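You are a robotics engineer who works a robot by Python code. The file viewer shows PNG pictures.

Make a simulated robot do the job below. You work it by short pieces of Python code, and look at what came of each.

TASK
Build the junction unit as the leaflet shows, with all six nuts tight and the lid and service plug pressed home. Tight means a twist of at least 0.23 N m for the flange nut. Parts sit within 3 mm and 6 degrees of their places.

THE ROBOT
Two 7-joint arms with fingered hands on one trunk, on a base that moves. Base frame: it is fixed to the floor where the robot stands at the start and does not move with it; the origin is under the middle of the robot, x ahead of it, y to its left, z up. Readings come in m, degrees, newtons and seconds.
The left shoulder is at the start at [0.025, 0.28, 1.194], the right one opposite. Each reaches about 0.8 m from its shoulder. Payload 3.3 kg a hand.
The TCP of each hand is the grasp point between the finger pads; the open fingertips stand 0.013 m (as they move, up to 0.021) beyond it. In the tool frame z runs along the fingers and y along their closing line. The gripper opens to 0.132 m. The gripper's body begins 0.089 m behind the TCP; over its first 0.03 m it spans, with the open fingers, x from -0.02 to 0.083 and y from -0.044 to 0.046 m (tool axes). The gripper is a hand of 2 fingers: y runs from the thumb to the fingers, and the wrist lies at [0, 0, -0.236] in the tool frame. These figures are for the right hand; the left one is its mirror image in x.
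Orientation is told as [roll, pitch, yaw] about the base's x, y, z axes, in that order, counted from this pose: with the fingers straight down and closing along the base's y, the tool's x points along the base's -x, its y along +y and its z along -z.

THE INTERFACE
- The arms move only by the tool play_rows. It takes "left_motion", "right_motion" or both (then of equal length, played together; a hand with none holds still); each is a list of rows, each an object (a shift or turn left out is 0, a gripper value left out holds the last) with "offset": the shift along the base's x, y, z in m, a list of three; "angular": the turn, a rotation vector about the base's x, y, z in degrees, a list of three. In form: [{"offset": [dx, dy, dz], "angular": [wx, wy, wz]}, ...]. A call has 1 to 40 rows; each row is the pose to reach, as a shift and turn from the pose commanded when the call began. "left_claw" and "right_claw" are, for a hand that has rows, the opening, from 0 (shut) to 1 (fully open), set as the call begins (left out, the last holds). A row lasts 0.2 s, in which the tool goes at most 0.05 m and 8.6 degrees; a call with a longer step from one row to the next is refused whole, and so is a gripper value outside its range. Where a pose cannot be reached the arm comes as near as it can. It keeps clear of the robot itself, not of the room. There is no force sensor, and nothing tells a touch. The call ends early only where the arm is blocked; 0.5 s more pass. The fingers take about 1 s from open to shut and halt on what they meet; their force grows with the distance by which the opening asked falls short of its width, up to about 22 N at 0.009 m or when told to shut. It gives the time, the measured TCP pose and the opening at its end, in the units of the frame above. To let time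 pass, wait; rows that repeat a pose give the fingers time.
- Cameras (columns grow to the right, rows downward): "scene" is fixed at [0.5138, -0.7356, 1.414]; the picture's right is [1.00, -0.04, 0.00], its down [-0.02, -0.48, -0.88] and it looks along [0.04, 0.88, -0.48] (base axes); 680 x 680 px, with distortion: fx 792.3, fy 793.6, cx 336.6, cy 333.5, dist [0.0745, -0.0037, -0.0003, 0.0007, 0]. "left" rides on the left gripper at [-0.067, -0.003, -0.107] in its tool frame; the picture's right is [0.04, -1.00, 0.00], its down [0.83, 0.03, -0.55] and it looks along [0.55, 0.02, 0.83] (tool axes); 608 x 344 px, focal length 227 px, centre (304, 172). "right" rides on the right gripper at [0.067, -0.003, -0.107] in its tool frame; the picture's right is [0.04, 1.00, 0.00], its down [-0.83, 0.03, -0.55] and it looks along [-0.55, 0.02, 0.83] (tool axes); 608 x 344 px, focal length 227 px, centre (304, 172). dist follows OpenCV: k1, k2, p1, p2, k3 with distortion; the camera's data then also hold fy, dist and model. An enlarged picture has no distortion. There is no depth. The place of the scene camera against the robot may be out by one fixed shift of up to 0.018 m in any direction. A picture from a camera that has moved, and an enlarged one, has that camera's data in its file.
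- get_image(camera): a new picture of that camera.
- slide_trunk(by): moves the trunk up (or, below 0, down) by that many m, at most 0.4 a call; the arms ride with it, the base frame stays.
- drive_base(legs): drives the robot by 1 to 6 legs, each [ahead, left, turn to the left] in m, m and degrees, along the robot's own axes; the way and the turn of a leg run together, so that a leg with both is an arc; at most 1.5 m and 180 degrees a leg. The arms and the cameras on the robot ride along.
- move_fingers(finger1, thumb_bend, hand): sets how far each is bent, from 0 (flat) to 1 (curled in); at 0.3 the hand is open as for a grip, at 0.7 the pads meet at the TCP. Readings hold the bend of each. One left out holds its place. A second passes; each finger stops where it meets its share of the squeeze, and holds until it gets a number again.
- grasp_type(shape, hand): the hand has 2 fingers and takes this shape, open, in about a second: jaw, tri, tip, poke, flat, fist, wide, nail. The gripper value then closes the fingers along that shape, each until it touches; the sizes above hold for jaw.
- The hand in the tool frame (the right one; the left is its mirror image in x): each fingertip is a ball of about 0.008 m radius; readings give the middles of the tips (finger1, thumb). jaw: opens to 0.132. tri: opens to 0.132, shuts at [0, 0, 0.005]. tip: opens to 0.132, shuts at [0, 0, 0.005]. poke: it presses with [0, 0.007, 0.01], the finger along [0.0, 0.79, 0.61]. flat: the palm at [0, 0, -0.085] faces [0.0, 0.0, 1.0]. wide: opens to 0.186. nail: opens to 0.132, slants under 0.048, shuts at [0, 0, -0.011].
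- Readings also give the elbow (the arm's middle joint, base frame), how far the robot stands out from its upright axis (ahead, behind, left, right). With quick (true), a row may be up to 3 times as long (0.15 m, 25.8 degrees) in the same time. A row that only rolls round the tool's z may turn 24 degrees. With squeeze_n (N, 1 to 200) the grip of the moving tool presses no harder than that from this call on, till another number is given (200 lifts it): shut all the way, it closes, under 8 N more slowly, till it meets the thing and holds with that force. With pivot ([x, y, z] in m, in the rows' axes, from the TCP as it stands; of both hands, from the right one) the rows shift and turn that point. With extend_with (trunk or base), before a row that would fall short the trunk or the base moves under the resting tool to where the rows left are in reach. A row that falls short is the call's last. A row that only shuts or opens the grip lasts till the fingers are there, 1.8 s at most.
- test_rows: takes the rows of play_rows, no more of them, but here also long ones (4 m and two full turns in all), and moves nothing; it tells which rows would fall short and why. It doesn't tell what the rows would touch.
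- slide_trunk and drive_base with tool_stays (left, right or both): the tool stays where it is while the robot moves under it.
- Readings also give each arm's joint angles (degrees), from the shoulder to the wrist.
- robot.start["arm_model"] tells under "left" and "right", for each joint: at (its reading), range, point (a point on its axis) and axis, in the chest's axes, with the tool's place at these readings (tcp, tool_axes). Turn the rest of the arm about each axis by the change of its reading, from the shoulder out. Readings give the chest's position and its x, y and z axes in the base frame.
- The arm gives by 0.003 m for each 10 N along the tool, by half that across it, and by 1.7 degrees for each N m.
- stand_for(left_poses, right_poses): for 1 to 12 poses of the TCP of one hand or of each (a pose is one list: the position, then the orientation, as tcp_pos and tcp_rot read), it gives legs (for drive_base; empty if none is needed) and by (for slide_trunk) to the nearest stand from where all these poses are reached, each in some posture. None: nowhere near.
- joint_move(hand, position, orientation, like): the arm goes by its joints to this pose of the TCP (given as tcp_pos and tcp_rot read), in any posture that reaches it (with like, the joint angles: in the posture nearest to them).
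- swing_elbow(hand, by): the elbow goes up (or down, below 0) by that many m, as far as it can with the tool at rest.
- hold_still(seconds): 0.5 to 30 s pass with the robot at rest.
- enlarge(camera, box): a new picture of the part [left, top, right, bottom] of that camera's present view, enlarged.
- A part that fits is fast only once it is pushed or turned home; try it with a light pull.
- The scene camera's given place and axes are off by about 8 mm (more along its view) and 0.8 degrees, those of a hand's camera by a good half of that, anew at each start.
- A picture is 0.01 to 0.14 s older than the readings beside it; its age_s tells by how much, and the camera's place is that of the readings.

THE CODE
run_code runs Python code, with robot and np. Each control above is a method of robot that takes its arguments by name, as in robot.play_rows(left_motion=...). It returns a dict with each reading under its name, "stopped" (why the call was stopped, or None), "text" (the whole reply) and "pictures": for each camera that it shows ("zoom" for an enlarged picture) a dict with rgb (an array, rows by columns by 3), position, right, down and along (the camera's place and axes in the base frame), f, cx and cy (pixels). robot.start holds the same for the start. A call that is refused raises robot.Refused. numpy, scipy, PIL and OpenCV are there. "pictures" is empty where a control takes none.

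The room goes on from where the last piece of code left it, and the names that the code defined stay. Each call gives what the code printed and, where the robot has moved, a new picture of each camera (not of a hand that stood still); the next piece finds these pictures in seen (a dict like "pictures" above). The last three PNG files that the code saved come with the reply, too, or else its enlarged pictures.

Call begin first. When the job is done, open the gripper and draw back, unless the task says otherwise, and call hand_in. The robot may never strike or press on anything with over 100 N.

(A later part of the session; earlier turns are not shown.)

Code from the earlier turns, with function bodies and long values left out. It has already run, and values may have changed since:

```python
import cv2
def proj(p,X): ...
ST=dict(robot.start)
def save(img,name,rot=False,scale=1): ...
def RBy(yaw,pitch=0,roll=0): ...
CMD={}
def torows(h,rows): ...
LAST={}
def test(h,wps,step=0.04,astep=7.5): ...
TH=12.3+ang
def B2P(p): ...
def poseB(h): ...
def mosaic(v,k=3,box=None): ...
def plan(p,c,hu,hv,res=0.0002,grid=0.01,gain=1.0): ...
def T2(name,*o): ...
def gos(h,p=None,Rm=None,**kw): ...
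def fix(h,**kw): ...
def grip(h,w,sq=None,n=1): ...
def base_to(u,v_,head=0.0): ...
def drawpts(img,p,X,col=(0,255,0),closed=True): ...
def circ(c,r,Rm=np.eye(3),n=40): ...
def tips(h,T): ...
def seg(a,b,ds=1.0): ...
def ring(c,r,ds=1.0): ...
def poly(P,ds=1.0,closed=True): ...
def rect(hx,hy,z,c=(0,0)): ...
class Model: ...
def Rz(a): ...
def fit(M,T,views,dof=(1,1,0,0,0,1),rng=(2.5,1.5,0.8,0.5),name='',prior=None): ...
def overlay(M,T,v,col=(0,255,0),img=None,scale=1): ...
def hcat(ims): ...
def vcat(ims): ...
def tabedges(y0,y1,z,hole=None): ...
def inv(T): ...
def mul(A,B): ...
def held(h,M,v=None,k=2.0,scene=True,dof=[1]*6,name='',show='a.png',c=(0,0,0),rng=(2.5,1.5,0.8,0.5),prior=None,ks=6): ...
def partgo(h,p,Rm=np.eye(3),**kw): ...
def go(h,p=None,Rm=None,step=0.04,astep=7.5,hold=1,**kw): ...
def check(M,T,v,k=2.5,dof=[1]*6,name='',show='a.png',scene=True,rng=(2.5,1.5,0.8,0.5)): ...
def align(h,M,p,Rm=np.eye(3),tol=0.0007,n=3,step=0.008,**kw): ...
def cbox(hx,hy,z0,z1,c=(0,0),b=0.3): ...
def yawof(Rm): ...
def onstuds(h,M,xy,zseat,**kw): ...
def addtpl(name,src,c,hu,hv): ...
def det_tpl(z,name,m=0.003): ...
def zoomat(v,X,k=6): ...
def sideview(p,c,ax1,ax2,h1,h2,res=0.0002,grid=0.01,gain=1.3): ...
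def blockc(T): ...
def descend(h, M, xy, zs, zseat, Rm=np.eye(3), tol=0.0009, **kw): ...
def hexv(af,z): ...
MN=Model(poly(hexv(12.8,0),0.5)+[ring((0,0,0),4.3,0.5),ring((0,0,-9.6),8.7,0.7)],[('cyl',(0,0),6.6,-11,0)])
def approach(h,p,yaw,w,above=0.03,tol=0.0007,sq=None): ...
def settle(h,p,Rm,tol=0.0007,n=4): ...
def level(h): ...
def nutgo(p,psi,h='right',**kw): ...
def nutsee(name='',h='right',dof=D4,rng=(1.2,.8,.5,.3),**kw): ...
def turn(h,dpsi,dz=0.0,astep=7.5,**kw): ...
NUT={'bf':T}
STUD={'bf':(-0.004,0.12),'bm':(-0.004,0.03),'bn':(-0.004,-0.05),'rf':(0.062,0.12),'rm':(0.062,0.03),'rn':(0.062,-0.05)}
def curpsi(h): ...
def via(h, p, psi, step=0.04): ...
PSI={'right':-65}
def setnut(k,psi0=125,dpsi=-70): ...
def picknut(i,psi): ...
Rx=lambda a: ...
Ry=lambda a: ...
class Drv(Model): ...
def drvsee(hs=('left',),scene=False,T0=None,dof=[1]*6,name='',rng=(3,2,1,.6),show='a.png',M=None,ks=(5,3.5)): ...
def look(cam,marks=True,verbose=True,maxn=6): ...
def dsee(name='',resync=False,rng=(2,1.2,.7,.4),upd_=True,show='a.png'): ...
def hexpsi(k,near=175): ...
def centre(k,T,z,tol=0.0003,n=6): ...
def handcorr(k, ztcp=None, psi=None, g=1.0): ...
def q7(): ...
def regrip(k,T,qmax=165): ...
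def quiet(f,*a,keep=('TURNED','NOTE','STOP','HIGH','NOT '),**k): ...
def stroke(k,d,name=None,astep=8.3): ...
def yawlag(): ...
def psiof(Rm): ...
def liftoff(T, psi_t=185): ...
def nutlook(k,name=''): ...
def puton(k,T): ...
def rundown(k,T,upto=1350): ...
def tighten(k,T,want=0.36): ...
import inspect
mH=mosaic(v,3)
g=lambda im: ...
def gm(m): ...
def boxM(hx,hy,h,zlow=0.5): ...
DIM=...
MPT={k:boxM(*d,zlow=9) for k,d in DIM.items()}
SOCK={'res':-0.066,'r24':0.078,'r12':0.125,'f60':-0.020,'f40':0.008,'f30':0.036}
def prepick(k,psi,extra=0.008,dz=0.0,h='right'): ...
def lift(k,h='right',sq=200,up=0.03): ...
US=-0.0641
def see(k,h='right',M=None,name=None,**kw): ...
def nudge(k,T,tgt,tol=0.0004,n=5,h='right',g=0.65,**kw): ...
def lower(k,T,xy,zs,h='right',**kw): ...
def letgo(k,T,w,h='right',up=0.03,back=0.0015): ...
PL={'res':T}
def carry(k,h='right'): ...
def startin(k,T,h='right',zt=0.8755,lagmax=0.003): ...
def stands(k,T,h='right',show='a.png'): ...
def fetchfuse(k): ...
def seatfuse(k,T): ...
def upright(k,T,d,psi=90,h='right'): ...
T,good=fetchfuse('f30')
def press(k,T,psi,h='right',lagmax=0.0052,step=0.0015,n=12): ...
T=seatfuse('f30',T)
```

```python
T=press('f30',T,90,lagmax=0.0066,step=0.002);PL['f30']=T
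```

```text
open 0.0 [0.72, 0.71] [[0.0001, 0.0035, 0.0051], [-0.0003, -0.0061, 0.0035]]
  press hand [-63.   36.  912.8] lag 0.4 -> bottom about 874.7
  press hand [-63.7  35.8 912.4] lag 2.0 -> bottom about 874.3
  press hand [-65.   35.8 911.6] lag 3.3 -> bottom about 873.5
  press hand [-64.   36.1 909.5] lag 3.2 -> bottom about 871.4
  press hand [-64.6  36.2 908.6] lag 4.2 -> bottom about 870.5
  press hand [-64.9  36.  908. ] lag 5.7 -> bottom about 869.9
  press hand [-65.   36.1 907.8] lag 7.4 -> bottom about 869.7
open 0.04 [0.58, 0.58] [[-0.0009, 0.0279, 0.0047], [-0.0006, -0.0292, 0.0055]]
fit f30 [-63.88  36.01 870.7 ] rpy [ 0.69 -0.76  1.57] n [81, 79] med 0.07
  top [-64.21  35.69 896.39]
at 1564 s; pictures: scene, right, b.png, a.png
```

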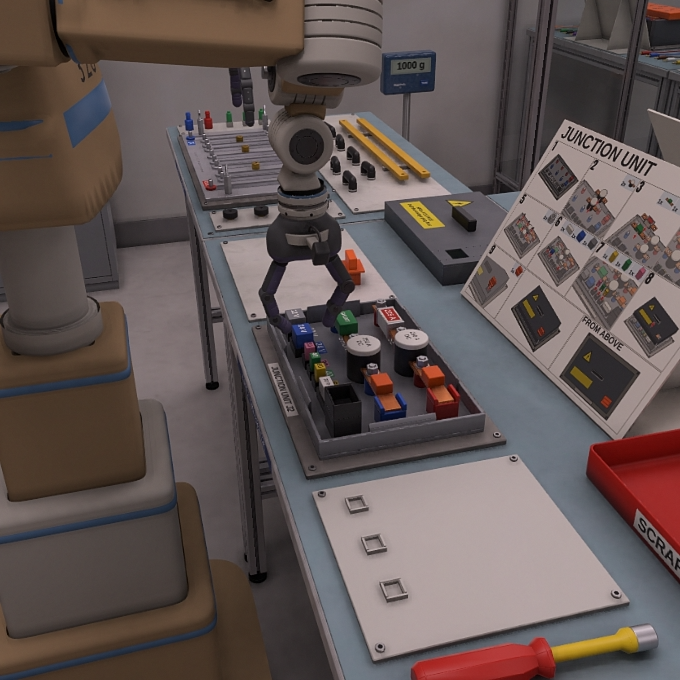

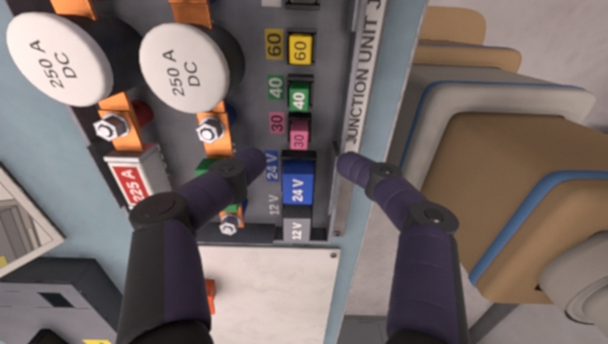

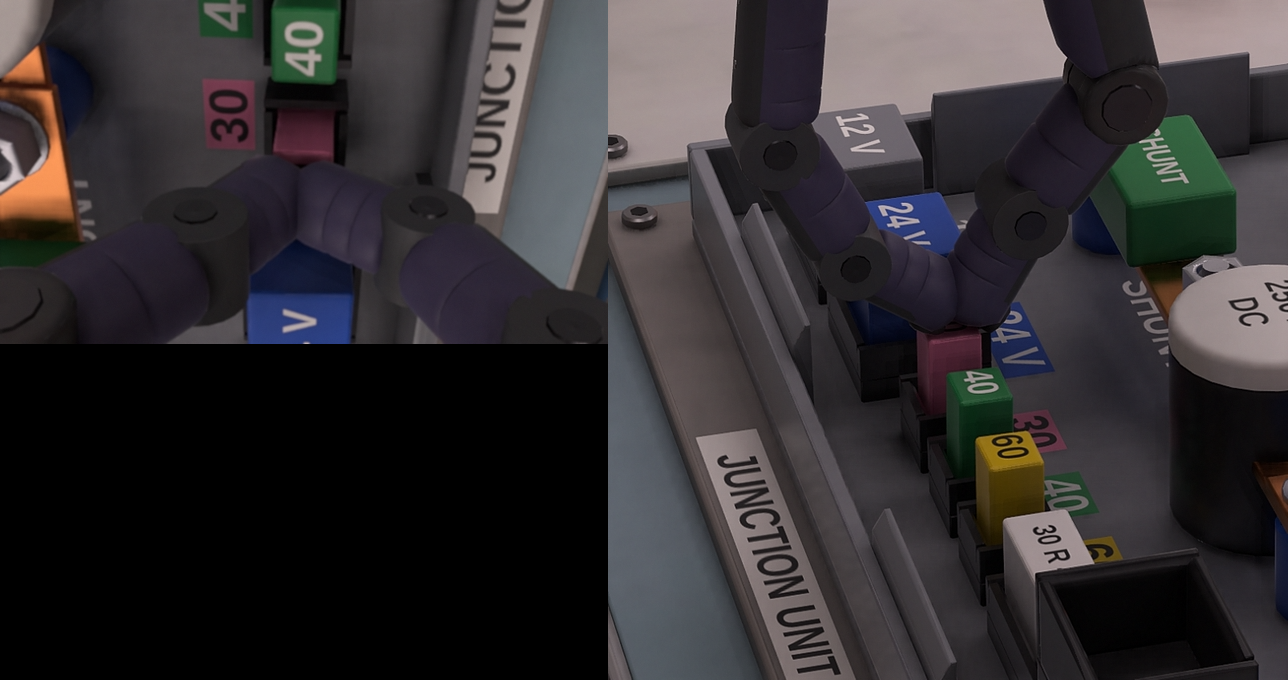

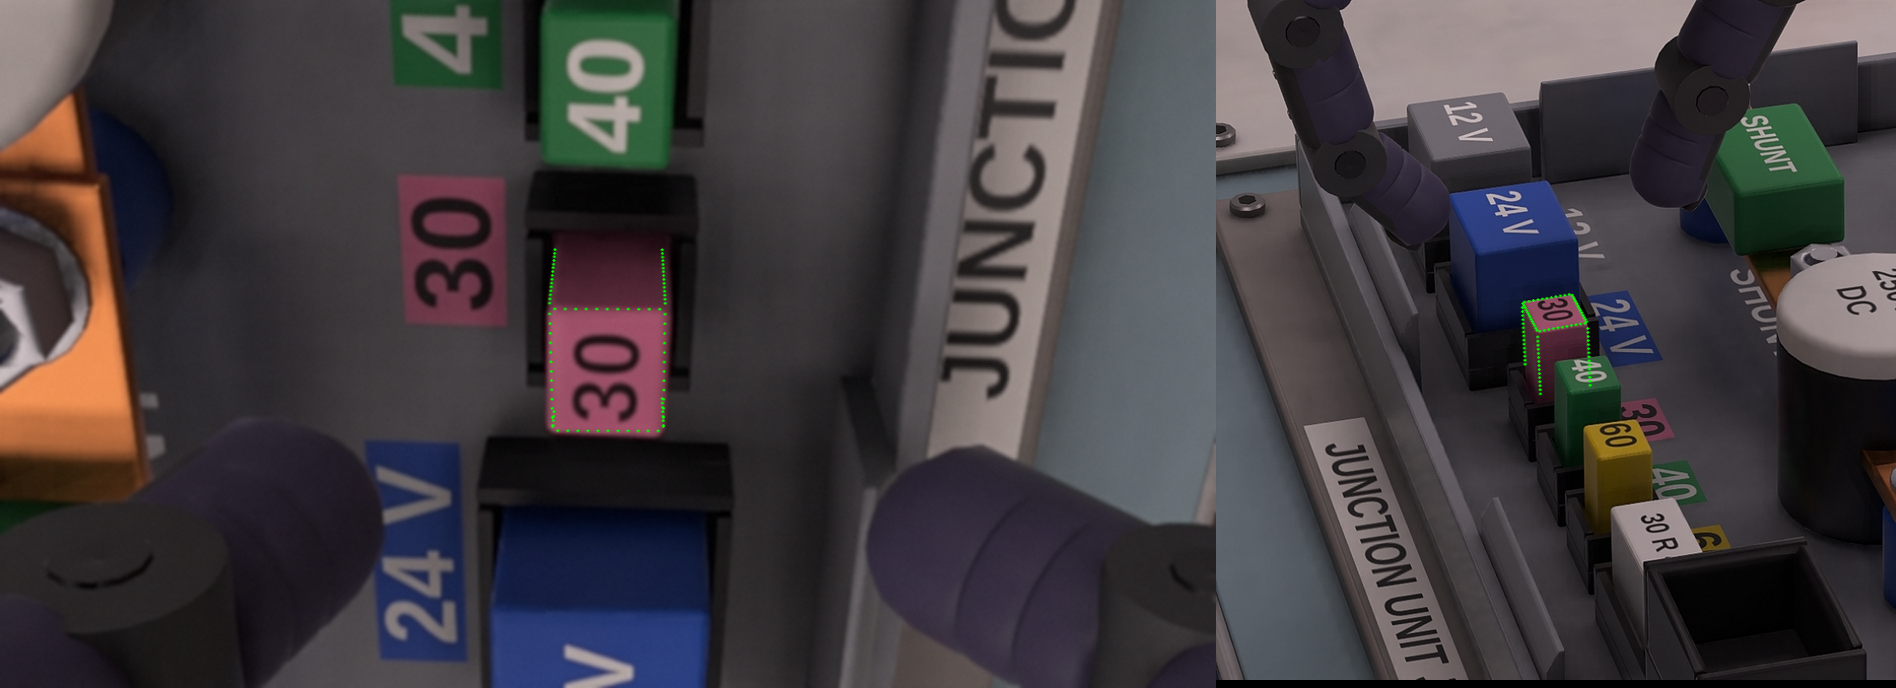

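```python
go('right',CMD['right'][0]+[0,0,0.04],RBy(90),quiet=True);PSI['right']=90
via('right',[-0.03,-0.128,0.975],0);grip('right',0.11);v=fix('right');mP=mosaic(v,4,[150,0,460,172])
via('right',[-0.04,-0.30,1.10],0)
base_to(-0.39,-0.10)
fix('right');fix('left')
MV=[]
for p,psi in (([-0.03,0.06,0.96],180),([-0.03,-0.085,0.965],180)):
    gos('left',[p[0],p[1],1.02],RBy(psi),quiet=True);gos('left',p,RBy(psi),quiet=True);v=fix('left');MV.append(mosaic(v,4,[0,0,608,258]))
save(hcat([plan(gm(mP),(-0.064,-0.128,0.910),0.03,0.035,0.00012),plan(gm(MV[1]),(-0.064,-0.128,0.910),0.03,0.035,0.00012)]),'a.png')
save(MV[0]['rgb'],'b.png',rot=True,scale=0.75);save(MV[1]['rgb'],'c.png',rot=True,scale=0.75)
```

```text
open 0.1098 [0.37, 0.37] [[0.0003, 0.0637, 0.0054], [0.0003, -0.0643, 0.0052]]
loc r t30R,t60,t40,U3,R3,R4 p [ -28.7 -127.9  975.9] rpy [0.03 0.17 0.06] vs read [0.9 0.3 0.5] vs cmd [1.3 0.1 0.9] res 0.4
base [-0.3907 -0.1001  0.54  ] None
loc r R1,R4,R2,R3,U3 p [ -33.3 -562.5 1101.5] rpy [-0.29  0.06  0.6 ] vs read [ 0.1 -0.2  0.2] vs cmd [ 0.6 -0.1 -0.1] res 0.3
loc l L1,U2,t12,t24,t30,L3 p [ -62.9  233.2 1101. ] rpy [   0.15    0.26 -179.8 ] vs read [-0.3  0.6 -0.2] vs cmd [-1.1  1.2 -0.6] res 0.7
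loc l t24,t30,t40,R3 p [-30.2  57.7 959.8] rpy [  -0.19    0.09 -179.84] vs read [ 0.4 -0.4  0.2] vs cmd [-0.2 -2.3 -0.2] res 0.3
loc l t30R,t60,t40,U1,R2,R3 p [-29.5 -84.8 963.6] rpy [  0.09  -0.15 179.73] vs read [-0.1  0.3 -0.4] vs cmd [ 0.5  0.2 -1.4] res 0.6
at 1578 s; pictures: scene, right, left, a.png, b.png, c.png
```

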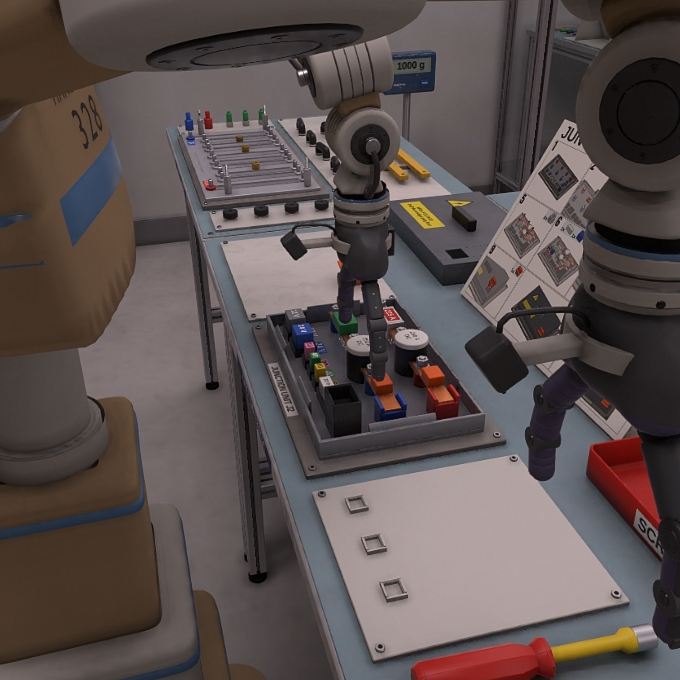

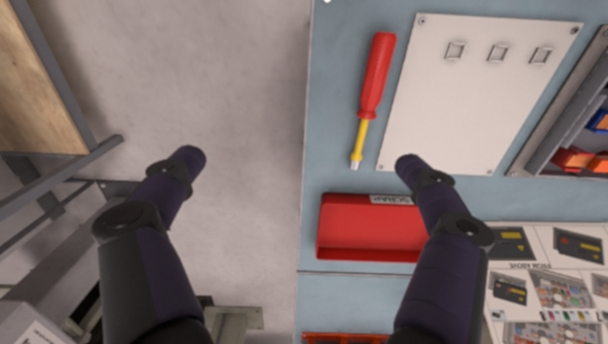

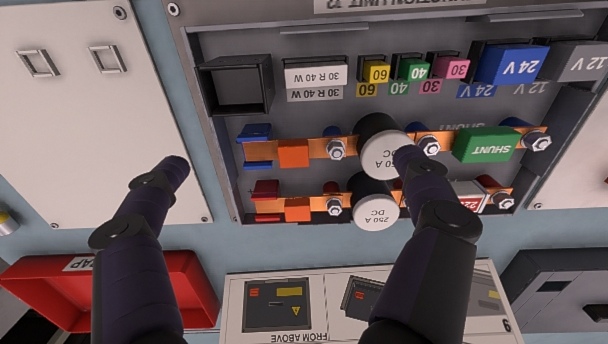

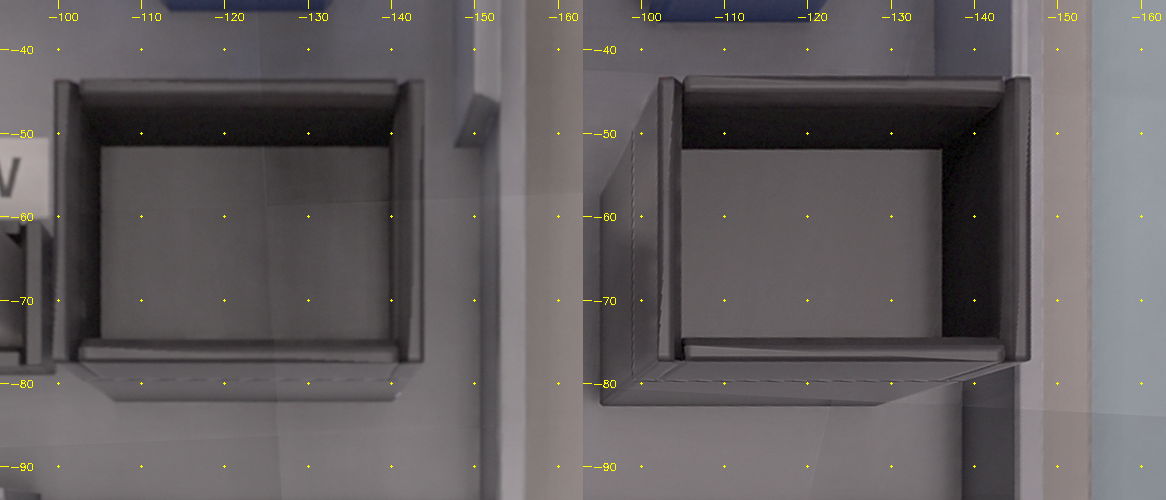

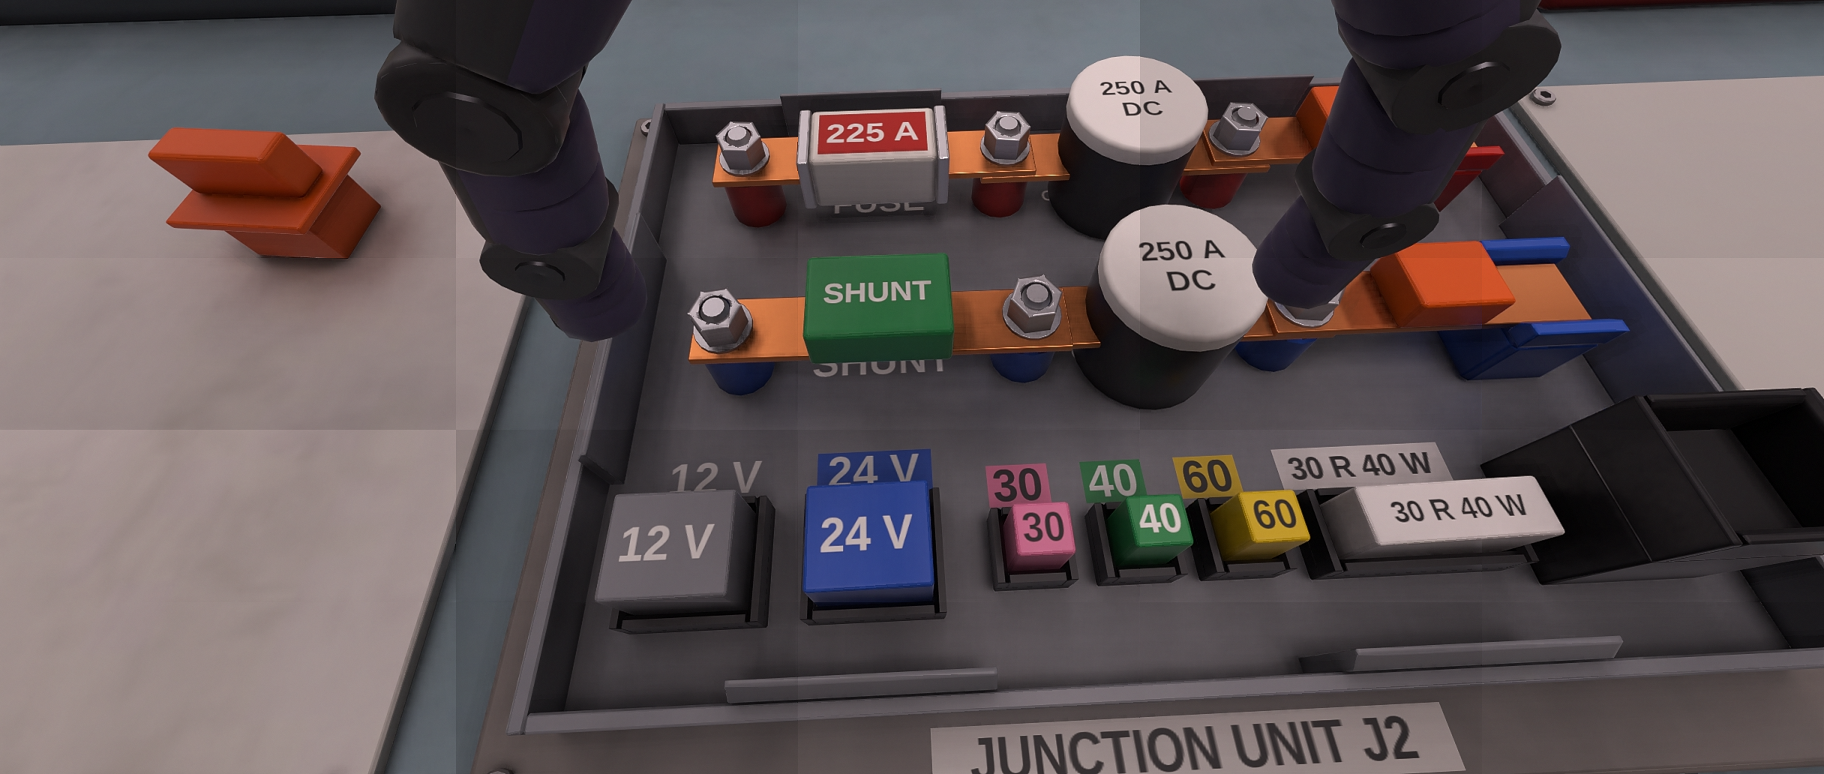

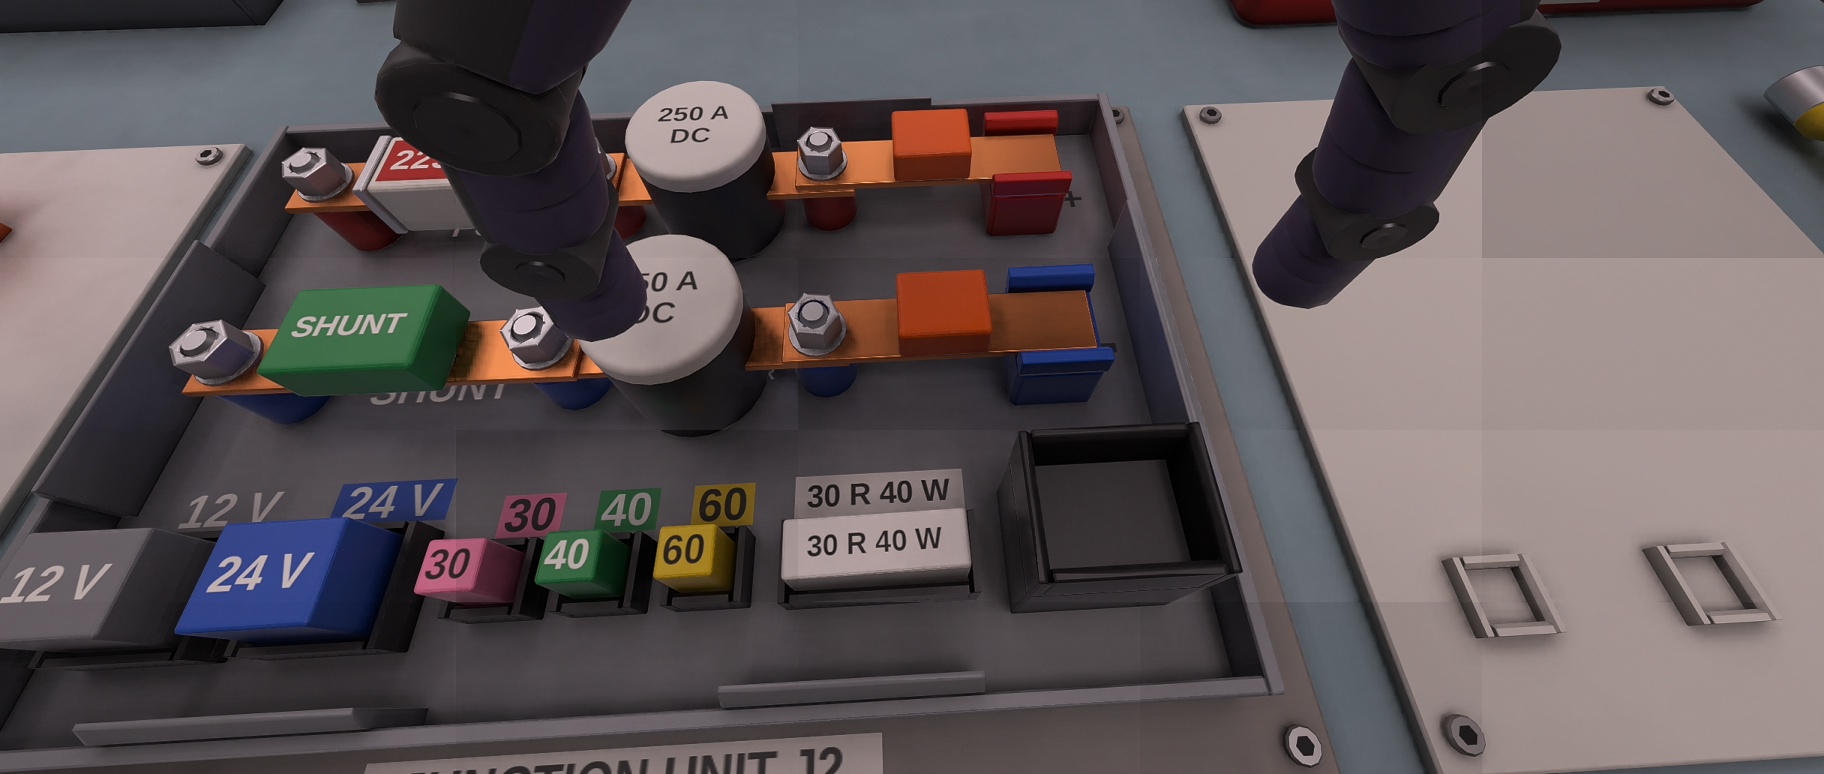

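```python
def P_(m,c,hu,hv,res,xy):  # pixel of a plan picture -> observation
    X=np.array([c[0]+hu-(xy[1]+.5)*res,c[1]+hv-(xy[0]+.5)*res,c[2]]);return (m,proj(m,X))
c=(-0.064,-0.128,0.910)
for n,a,b in (('far-left',(54,80),(659-583,78)),('far-right',(424,81),(1030-583,78)),('near-left',(53,362),(658-583,361)),('near-right',(424,362),(1031-583,361)),('floor far-right',(388,146),(942-583,150))):
    T2(n,P_(mP,c,.03,.035,.00012,a),P_(MV[1],c,.03,.035,.00012,b))
ims=[m['rgb'].copy() for m in MV]
for k in SOCK:
    T=fit(MPT[k],(np.array([US,SOCK[k],0.871]),np.eye(3)),MV,dof=[1]*6,rng=(1.2,.8,.5,.3),name=k,prior=[.5,.5,.02,.05,.05,.05]);print('    top',np.round((T[0]+T[1]@[0,0,DIM[k][2]/1000])*1000,2))
    for m,im in zip(MV,ims): overlay(MPT[k],T,m,img=im)
print(NUT,STUD)
save(vcat([im[::-1,::-1][500:900] for im in ims]),'a.png',scale=0.75)
```

```text
far-left [ -46.  -100.9  917.7] [0.01 0.01]
far-right [ -46.1 -143.3  917.6] [0.04 0.04]
near-left [ -78.4 -100.7  917.7] [0.01 0.01]
near-right [ -78.4 -143.3  917.9] [0.02 0.02]
floor far-right [ -48.8 -140.3  899.2] [0.09 0.09]
fit res [-63.24 -65.91 870.92] rpy [-0.06 -2.23  1.02] n [148, 125] med 0.06
    top [-64.17 -65.9  894.8 ]
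fit r24 [-64.1   77.98 871.27] rpy [ 0.26 -0.14  0.77] n [111, 148] med 0.06
    top [-64.16  77.86 898.87]
fit r12 [-63.94 125.42 871.46] rpy [ 1.18 -0.49  0.33] n [130, 100] med 0.05
    top [-64.17 124.85 899.05]
fit f60 [-64.16 -20.12 870.87] rpy [-0.55  0.6  -0.48] n [86, 80] med 0.07
    top [-63.89 -19.88 896.57]
fit f40 [-64.34   8.06 871.09] rpy [ 0.32  1.52 -0.37] n [85, 89] med 0.08
    top [-63.66   7.91 896.78]
fit f30 [-64.03  35.99 870.76] rpy [ 0.11 -0.53  0.88] n [84, 79] med 0.05
    top [-64.26  35.93 896.46]
{'bf': (array([-0.004 ,  0.12  ,  0.9077]), array([[-0.8807,  0.4736,  0.003 ],
       [-0.4736, -0.8807,  0.0018],
       [ 0.0035,  0.0002,  1.    ]])), 'rf': (array([0.062 , 0.1202, 0.908 ]), array([[ 0.844 ,  0.5364, -0.001 ],
       [-0.5364,  0.844 ,  0.001 ],
       [ 0.0014, -0.0003,  1.    ]])), 'rm': (array([0.0621, 0.0302, 0.9079]), array([[ 0.8506,  0.5258,  0.0041],
       [-0.5258,  0.8506,  0.0074],
       [ 0.0004, -0.0085,  1.    ]])), 'bm': (array([-0.0039,  0.0304,  0.9078]), array([[ 0.852 ,  0.5234,  0.0062],
       [-0.5235,  0.852 ,  0.0027],
       [-0.0039, -0.0055,  1.    ]])), 'rn': (array([ 0.0621, -0.0496,  0.9078]), array([[ 0.8517,  0.524 , -0.0004],
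       [-0.524 ,  0.8517,  0.0065],
       [ 0.0037, -0.0053,  1.    ]])), 'bn': (array([-0.0039, -0.0496,  0.9078]), array([[ 0.8521,  0.5233, -0.0004],
       [-0.5233,  0.8521,  0.0016],
       [ 0.0012, -0.0012,  1.    ]]))} {'bf': (-0.004, 0.12), 'bm': (-0.004, 0.03), 'bn': (-0.004, -0.05), 'rf': (0.062, 0.12), 'rm': (0.062, 0.03), 'rn': (0.062, -0.05)}
at 1578 s; pictures: a.png
```

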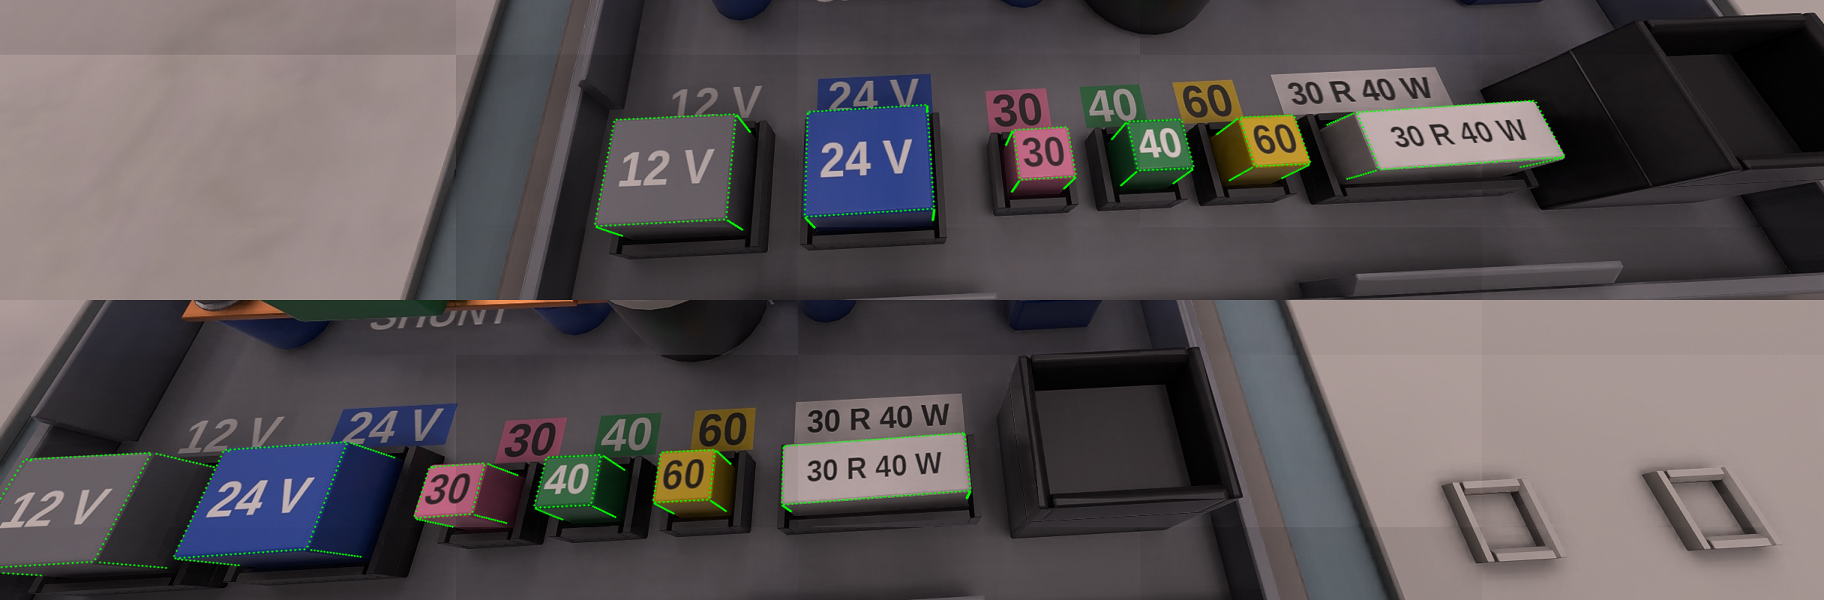

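```python
PLUGS=np.array([-0.0622,-0.12205])
ims=[m['rgb'].copy() for m in MV]
for k in STUD:
    best=None
    for a in range(0,60,10):
        buf=[]
        T=quiet(fit,MN,(np.array([*STUD[k],0.9028]),Rz(a)),MV+[mH],dof=[1,1,1,0,0,1],rng=(1.0,.6,.4,.3),keep=())
        sc_=0
        for m in MV+[mH]:
            gi=cv2.GaussianBlur(cv2.cvtColor(m['rgb'],cv2.COLOR_RGB2GRAY).astype(np.float32),(0,0),1);gx,gy=cv2.Sobel(gi,cv2.CV_32F,1,0),cv2.Sobel(gi,cv2.CV_32F,0,1)
            vis=MN.vis(T[1].T@(m['position']-T[0]));uv=np.atleast_2d(proj(m,MN.P[vis]@T[1].T+T[0])).astype(int)
            okk=(uv[:,0]>=0)&(uv[:,1]>=0)&(uv[:,0]<gi.shape[1])&(uv[:,1]<gi.shape[0]);uv=uv[okk];sc_+=np.hypot(gx,gy)[uv[:,1],uv[:,0]].sum()
        if best is None or sc_>best[0]: best=(sc_,T)
    T=best[1];print(k,np.round(T[0]*1000,2),'yaw %.1f'%(yawof(T[1])%60))
    for m,im in zip(MV,ims): overlay(MN,T,m,img=im)
save(vcat([im[::-1,::-1][100:520] for im in ims]),'a.png',scale=0.75)
gos('left',[-0.03,-0.085,1.03],RBy(180),quiet=True)
gos('right',[-0.04,-0.42,1.2],RBy(0),quiet=True)
base_to(-0.36,0.10)
print(test('left',[([0.1,0.36,1.08],RBy(180)),([0.31,0.40,1.0],RBy(180)),([0.31,0.40,0.9],RBy(180))]))
print(test('left',[([0.1,0.36,1.08],RBy(135)),([0.31,0.40,1.0],RBy(90)),([0.31,0.40,0.9],RBy(90))]))
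print(test('left',[([0.0,0.1,1.08],RBy(135)),([0.0,0.0,1.0],RBy(90)),([0.0,0.0,0.93],RBy(90))]))
```

```text
bf [ -4.02 120.25 903.32] yaw 7.1
bm [ -3.96  30.06 903.35] yaw 6.0
bn [ -3.81 -49.95 903.17] yaw 52.4
rf [ 61.91 119.99 903.48] yaw 55.4
rm [ 62.18  29.97 903.02] yaw 52.2
rn [ 62.21 -50.03 903.1 ] yaw 53.8
base [-0.3611  0.1023  0.64  ] None
left hand would fall short: row 10, 11, 12, 13, 14, 15, 16 (row 10: joint 3 at its end (1 is at the shoulder); short by 0.029 m and 0.0 degrees; no clear posture reaches the last pose from here; it does with the base 0.2 m ahead and 0.0 to the left; with extend_with the robot looks for a place from which the rows are in reach)
left hand would fall short: row 10, 11, 12, 13, 14, 15, 16 (row 10: joint 3 at its end (1 is at the shoulder); short by 0.03 m and 6.0 degrees; no clear posture reaches the last pose from here; it does with the base 0.2 m ahead and 0.0 to the left; with extend_with the robot looks for a place from which the rows are in reach)
left hand would fall short: row 8, 9, 10, 11, 12, 13, 14, 15 (row 8: the arm would meet the robot's body; short by 0.021 m and 7.0 degrees; no clear posture reaches the last pose from here; it does with the base 0.0 m ahead and -0.1 to the left; it does with the tool turned by [-16.0, -25.0, 0.0] degrees about the base axes; with extend_with the robot looks for a place from which the rows are in reach)
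at 1583 s; pictures: scene, right, left, a.png
```

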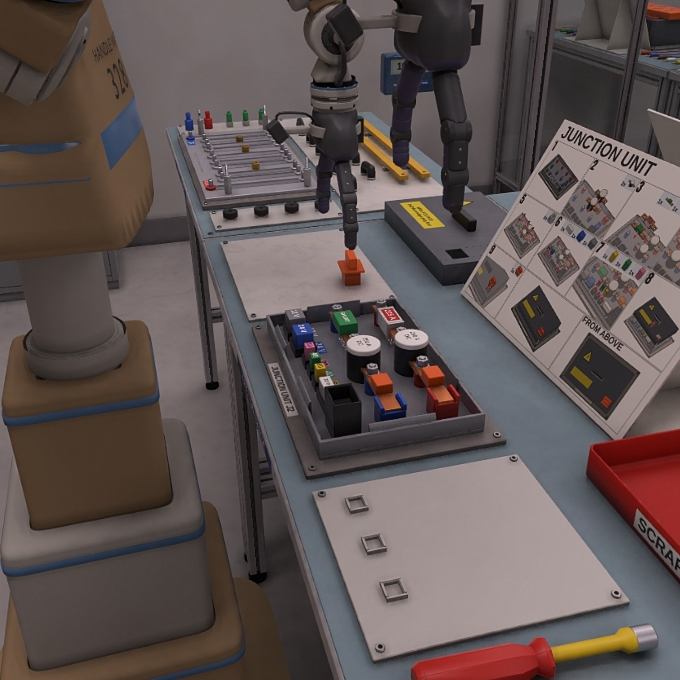

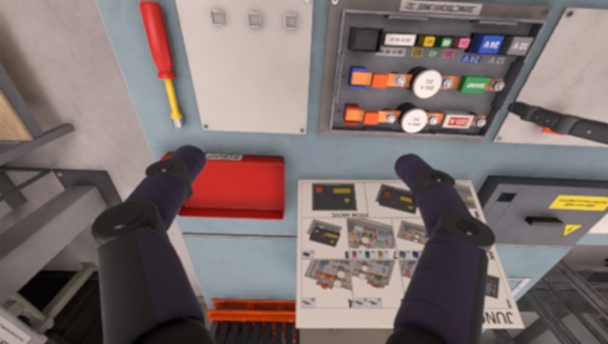

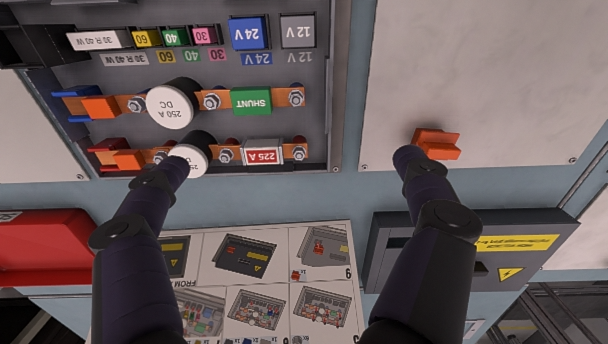

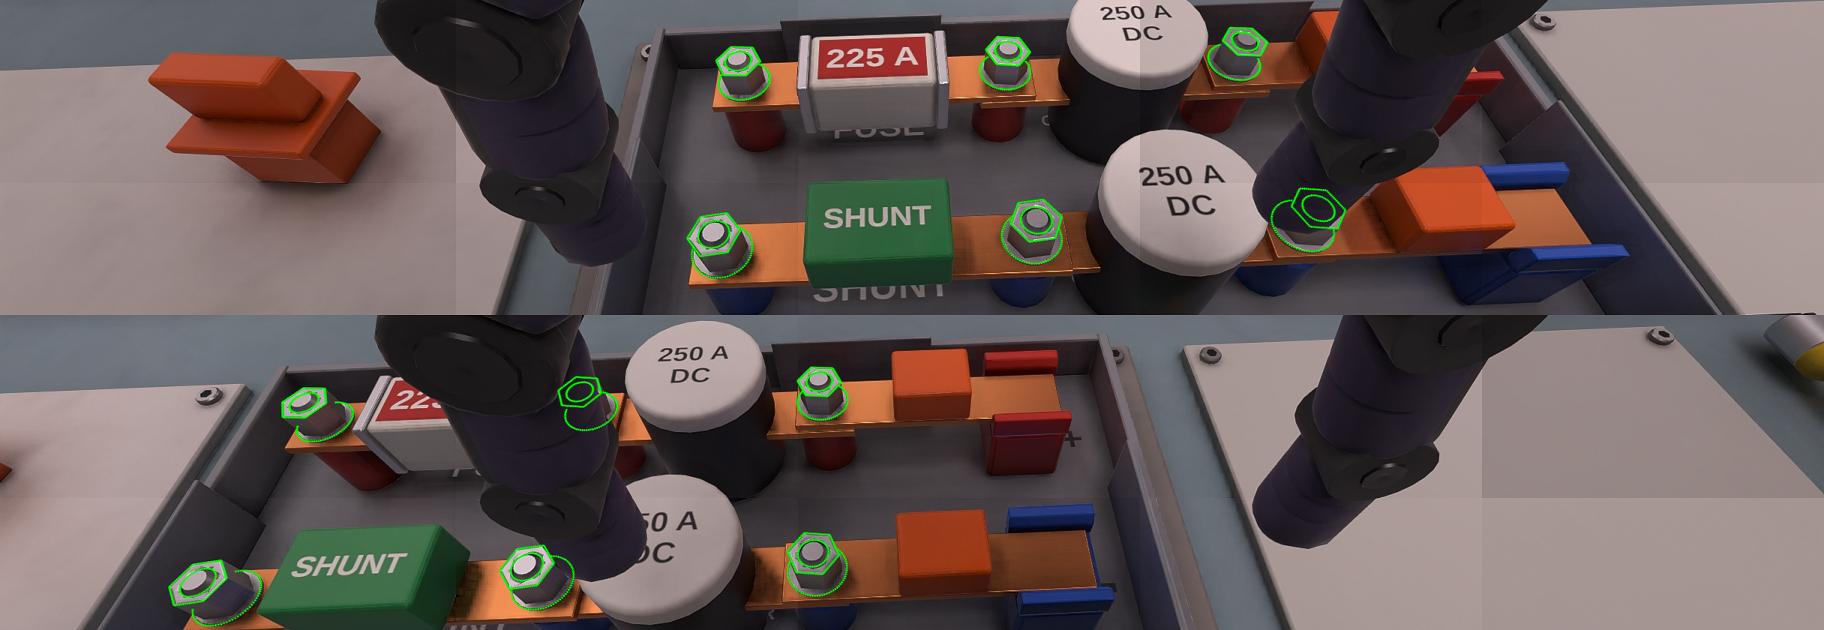

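```python
fix('left');fix('right')
print(LAST['r']['text'] if 0 else '');print({k:ST[k] for k in ST if k not in ('pictures','text','arm_model')})
gos('left',[0.10,0.38,1.08],RBy(180),quiet=True)
for p in ([0.2,0.40,1.03],[0.24,0.40,1.03]):
    print(test('left',[(p,RBy(180))])[:100])
gos('left',[0.2,0.40,1.03],RBy(180),quiet=True);v=fix('left');mL1=mosaic(v,3);save(mL1['rgb'],'a.png',rot=True)
for ps in (180,90):
  for tl in (0,15,25,35):
    Rm=Ry(-tl)@RBy(ps)
    print(ps,tl,test('left',[([0.25,0.40,1.0],Rm),([0.31,0.40,0.96],Rm),([0.31,0.40,0.90],Rm)])[:420])
```

```text
loc l t12,t24,t30,U4,L3,R3 p [  -3.1  119.9 1031.9] rpy [   0.15    0.03 -179.5 ] vs read [-0.1  0.   0.8] vs cmd [0.5 0.1 0.7] res 0.6
loc r R3,U3,R4 p [ -10.2 -216.5 1199.6] rpy [0.12 0.22 0.28] vs read [ 0.4  0.1 -0.4] vs cmd [-0.2 -0.  -0.2] res 0.5

{'stopped': None, 't': 1582.9, 'left_tcp_pos': [0.5583, 0.2676, 1.0312], 'left_tcp_rot': [0.1, 0.0, -167.7], 'left_opening': 0.1193, 'left_shape': 'jaw', 'left_bend': [0.34, 0.34], 'left_fingertips': [[0.0, 0.0679, 0.005], [-0.0003, -0.0681, 0.0048]], 'left_joint angles': [107.6, -10.5, -113.0, 84.3, -65.2, 19.3, 95.4], 'left_elbow': [0.4563, 0.4376, 1.4046], 'right_tcp_pos': [0.6211, -0.0628, 1.1998], 'right_tcp_rot': [0.1, 0.3, 12.1], 'right_opening': 0.1097, 'right_shape': 'jaw', 'right_bend': [0.37, 0.37], 'right_fingertips': [[0.0003, 0.0637, 0.0054], [0.0003, -0.0643, 0.0052]], 'right_joint angles': [145.1, 40.2, -128.4, 112.5, -76.4, 36.8, 63.2], 'right_elbow': [0.4784, -0.2239, 1.5155], 'trunk travel left (down, up)': [-0.613, 0.148], 'robot x, y, heading': [0.212, 0.1771, 12.5], 'stands out': [0.396, 0.295, 0.339, 0.526], 'chest position': [0.2185, 0.1763, 1.33], 'chest axes': [[0.9761, 0.2171, -0.0075], [-0.2171, 0.9762, 0.0015], [0.0077, 0.0001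, 1.0]], "right joints allow a turn about the tool's z of": [110.0, -240.0], "left joints allow a turn about the tool's z of": [90.0, -80.0], 'right hand out of reach, approached as far as the arm can': 'row 2 (row 2: joint 1, 4, 5 at its end (1 is at the shoulder); short by 0.021 m and 0.0 degrees)'}
left hand would fall short: row 3 (row 3: joint 3 at its end (1 is at the shoulder); short by 0.02 m
left hand would fall short: row 3, 4 (row 3: joint 3 at its end (1 is at the shoulder); short by 0.0
left hand would fall short: row 3 (row 3: joint 3 at its end (1 is at the shoulder); short by 0.02 m and 0.0 degrees; another posture of the arm reaches the last pose; with extend_with the robot looks for a place from which the rows are in reach)
Traceback (most recent call last):
  File "code139", line 6, in <module>
    gos('left',[0.2,0.40,1.03],RBy(180),quiet=True);v=fix('left');mL1=mosaic(v,3);save(mL1['rgb'],'a.png',rot=True)
    ~~~^^^^^^^^^^^^^^^^^^^^^^^^^^^^^^^^^^^^^^^^^^^^
  File "code19", line 23, in gos
    if not ok(h,[(p,Rm)]): raise RuntimeError('unreachable')
                           ^^^^^^^^^^^^^^^^^^^^^^^^^^^^^^^^^
RuntimeError: unreachable
at 1585 s; pictures: scene, left, 10034_zoom.png, 10035_zoom.png, 10036_zoom.png
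```

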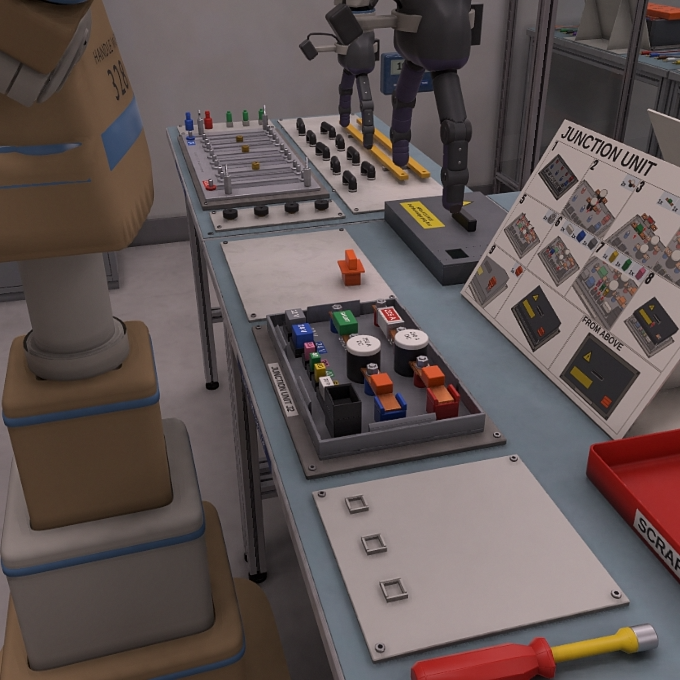

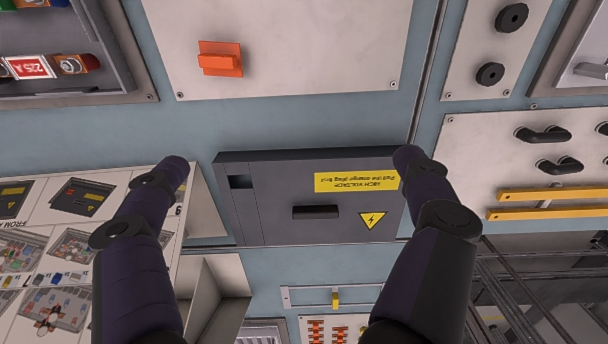

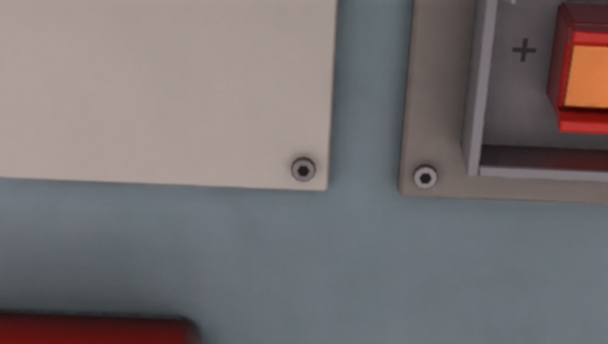

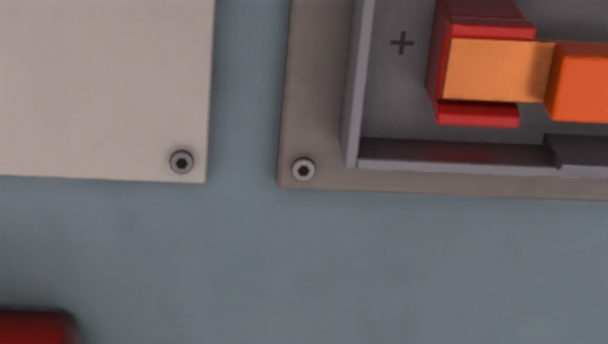

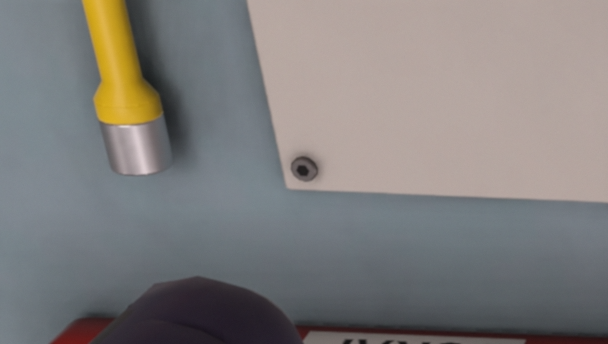

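```python
v=fix('left');mL1=mosaic(v,4,[150,0,460,300]);save(mL1['rgb'],'a.png',rot=True)
s=look('scene');mLs=mosaic(s,6,[375,180,530,295]);save(mLs['rgb'],'b.png')
for ps in (180,90):
  for tl in (0,15,25,35,45):
    Rm=Ry(-tl)@RBy(ps)
    print(ps,tl,np.round(Rm[:,2],2),test('left',[([0.2,0.40,1.03],Rm),([0.31,0.40,0.96],Rm),([0.31,0.40,0.90],Rm)])[:330])
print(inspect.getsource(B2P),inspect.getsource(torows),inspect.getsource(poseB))
for ps in (180,90):
    pp=B2P([0.31,0.40,0.90]);r=robot.stand_for(left_poses=[[*map(float,pp),0,0,float(ps+TH)]]);print(r['text'])
```

```text
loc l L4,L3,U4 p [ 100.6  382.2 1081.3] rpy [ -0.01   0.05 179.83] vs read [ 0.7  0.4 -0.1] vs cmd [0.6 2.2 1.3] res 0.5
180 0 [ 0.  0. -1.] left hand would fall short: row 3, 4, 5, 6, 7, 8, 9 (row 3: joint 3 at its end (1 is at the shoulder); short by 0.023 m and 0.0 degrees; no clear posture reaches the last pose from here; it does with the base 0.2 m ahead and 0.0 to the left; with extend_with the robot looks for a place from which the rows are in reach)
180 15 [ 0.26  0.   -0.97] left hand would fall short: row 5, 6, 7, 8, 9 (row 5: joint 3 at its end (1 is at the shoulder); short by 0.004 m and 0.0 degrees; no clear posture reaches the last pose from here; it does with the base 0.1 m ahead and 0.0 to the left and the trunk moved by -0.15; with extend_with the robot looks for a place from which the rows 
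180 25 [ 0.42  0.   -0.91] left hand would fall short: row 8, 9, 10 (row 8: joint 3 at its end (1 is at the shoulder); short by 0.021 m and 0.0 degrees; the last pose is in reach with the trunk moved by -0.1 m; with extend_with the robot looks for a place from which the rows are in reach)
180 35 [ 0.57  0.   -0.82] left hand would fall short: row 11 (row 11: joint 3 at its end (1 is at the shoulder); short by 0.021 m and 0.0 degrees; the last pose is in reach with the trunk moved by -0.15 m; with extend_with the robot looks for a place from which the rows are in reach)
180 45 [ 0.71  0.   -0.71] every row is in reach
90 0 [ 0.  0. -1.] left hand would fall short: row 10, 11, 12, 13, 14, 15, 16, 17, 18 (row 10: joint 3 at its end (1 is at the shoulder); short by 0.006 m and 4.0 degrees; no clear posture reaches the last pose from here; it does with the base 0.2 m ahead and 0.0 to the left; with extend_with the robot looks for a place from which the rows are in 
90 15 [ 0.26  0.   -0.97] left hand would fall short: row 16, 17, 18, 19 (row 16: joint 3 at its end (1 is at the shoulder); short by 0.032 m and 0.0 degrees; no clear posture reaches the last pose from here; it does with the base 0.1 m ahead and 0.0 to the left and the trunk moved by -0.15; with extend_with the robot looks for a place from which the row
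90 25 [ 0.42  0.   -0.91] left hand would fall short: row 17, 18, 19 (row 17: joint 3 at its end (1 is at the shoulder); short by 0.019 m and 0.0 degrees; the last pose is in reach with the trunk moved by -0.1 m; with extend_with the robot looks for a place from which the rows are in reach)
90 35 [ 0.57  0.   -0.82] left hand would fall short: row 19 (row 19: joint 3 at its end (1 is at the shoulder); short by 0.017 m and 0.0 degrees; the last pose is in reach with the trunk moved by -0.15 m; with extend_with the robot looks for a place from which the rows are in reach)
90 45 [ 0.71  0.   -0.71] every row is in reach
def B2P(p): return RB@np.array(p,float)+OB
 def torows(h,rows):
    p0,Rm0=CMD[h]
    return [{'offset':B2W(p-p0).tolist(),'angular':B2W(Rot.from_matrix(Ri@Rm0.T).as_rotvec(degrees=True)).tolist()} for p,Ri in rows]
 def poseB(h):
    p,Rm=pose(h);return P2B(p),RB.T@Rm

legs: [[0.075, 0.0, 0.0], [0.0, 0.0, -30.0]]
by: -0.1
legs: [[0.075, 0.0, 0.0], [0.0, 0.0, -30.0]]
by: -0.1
at 1585 s; pictures: scene, a.png, b.png
```

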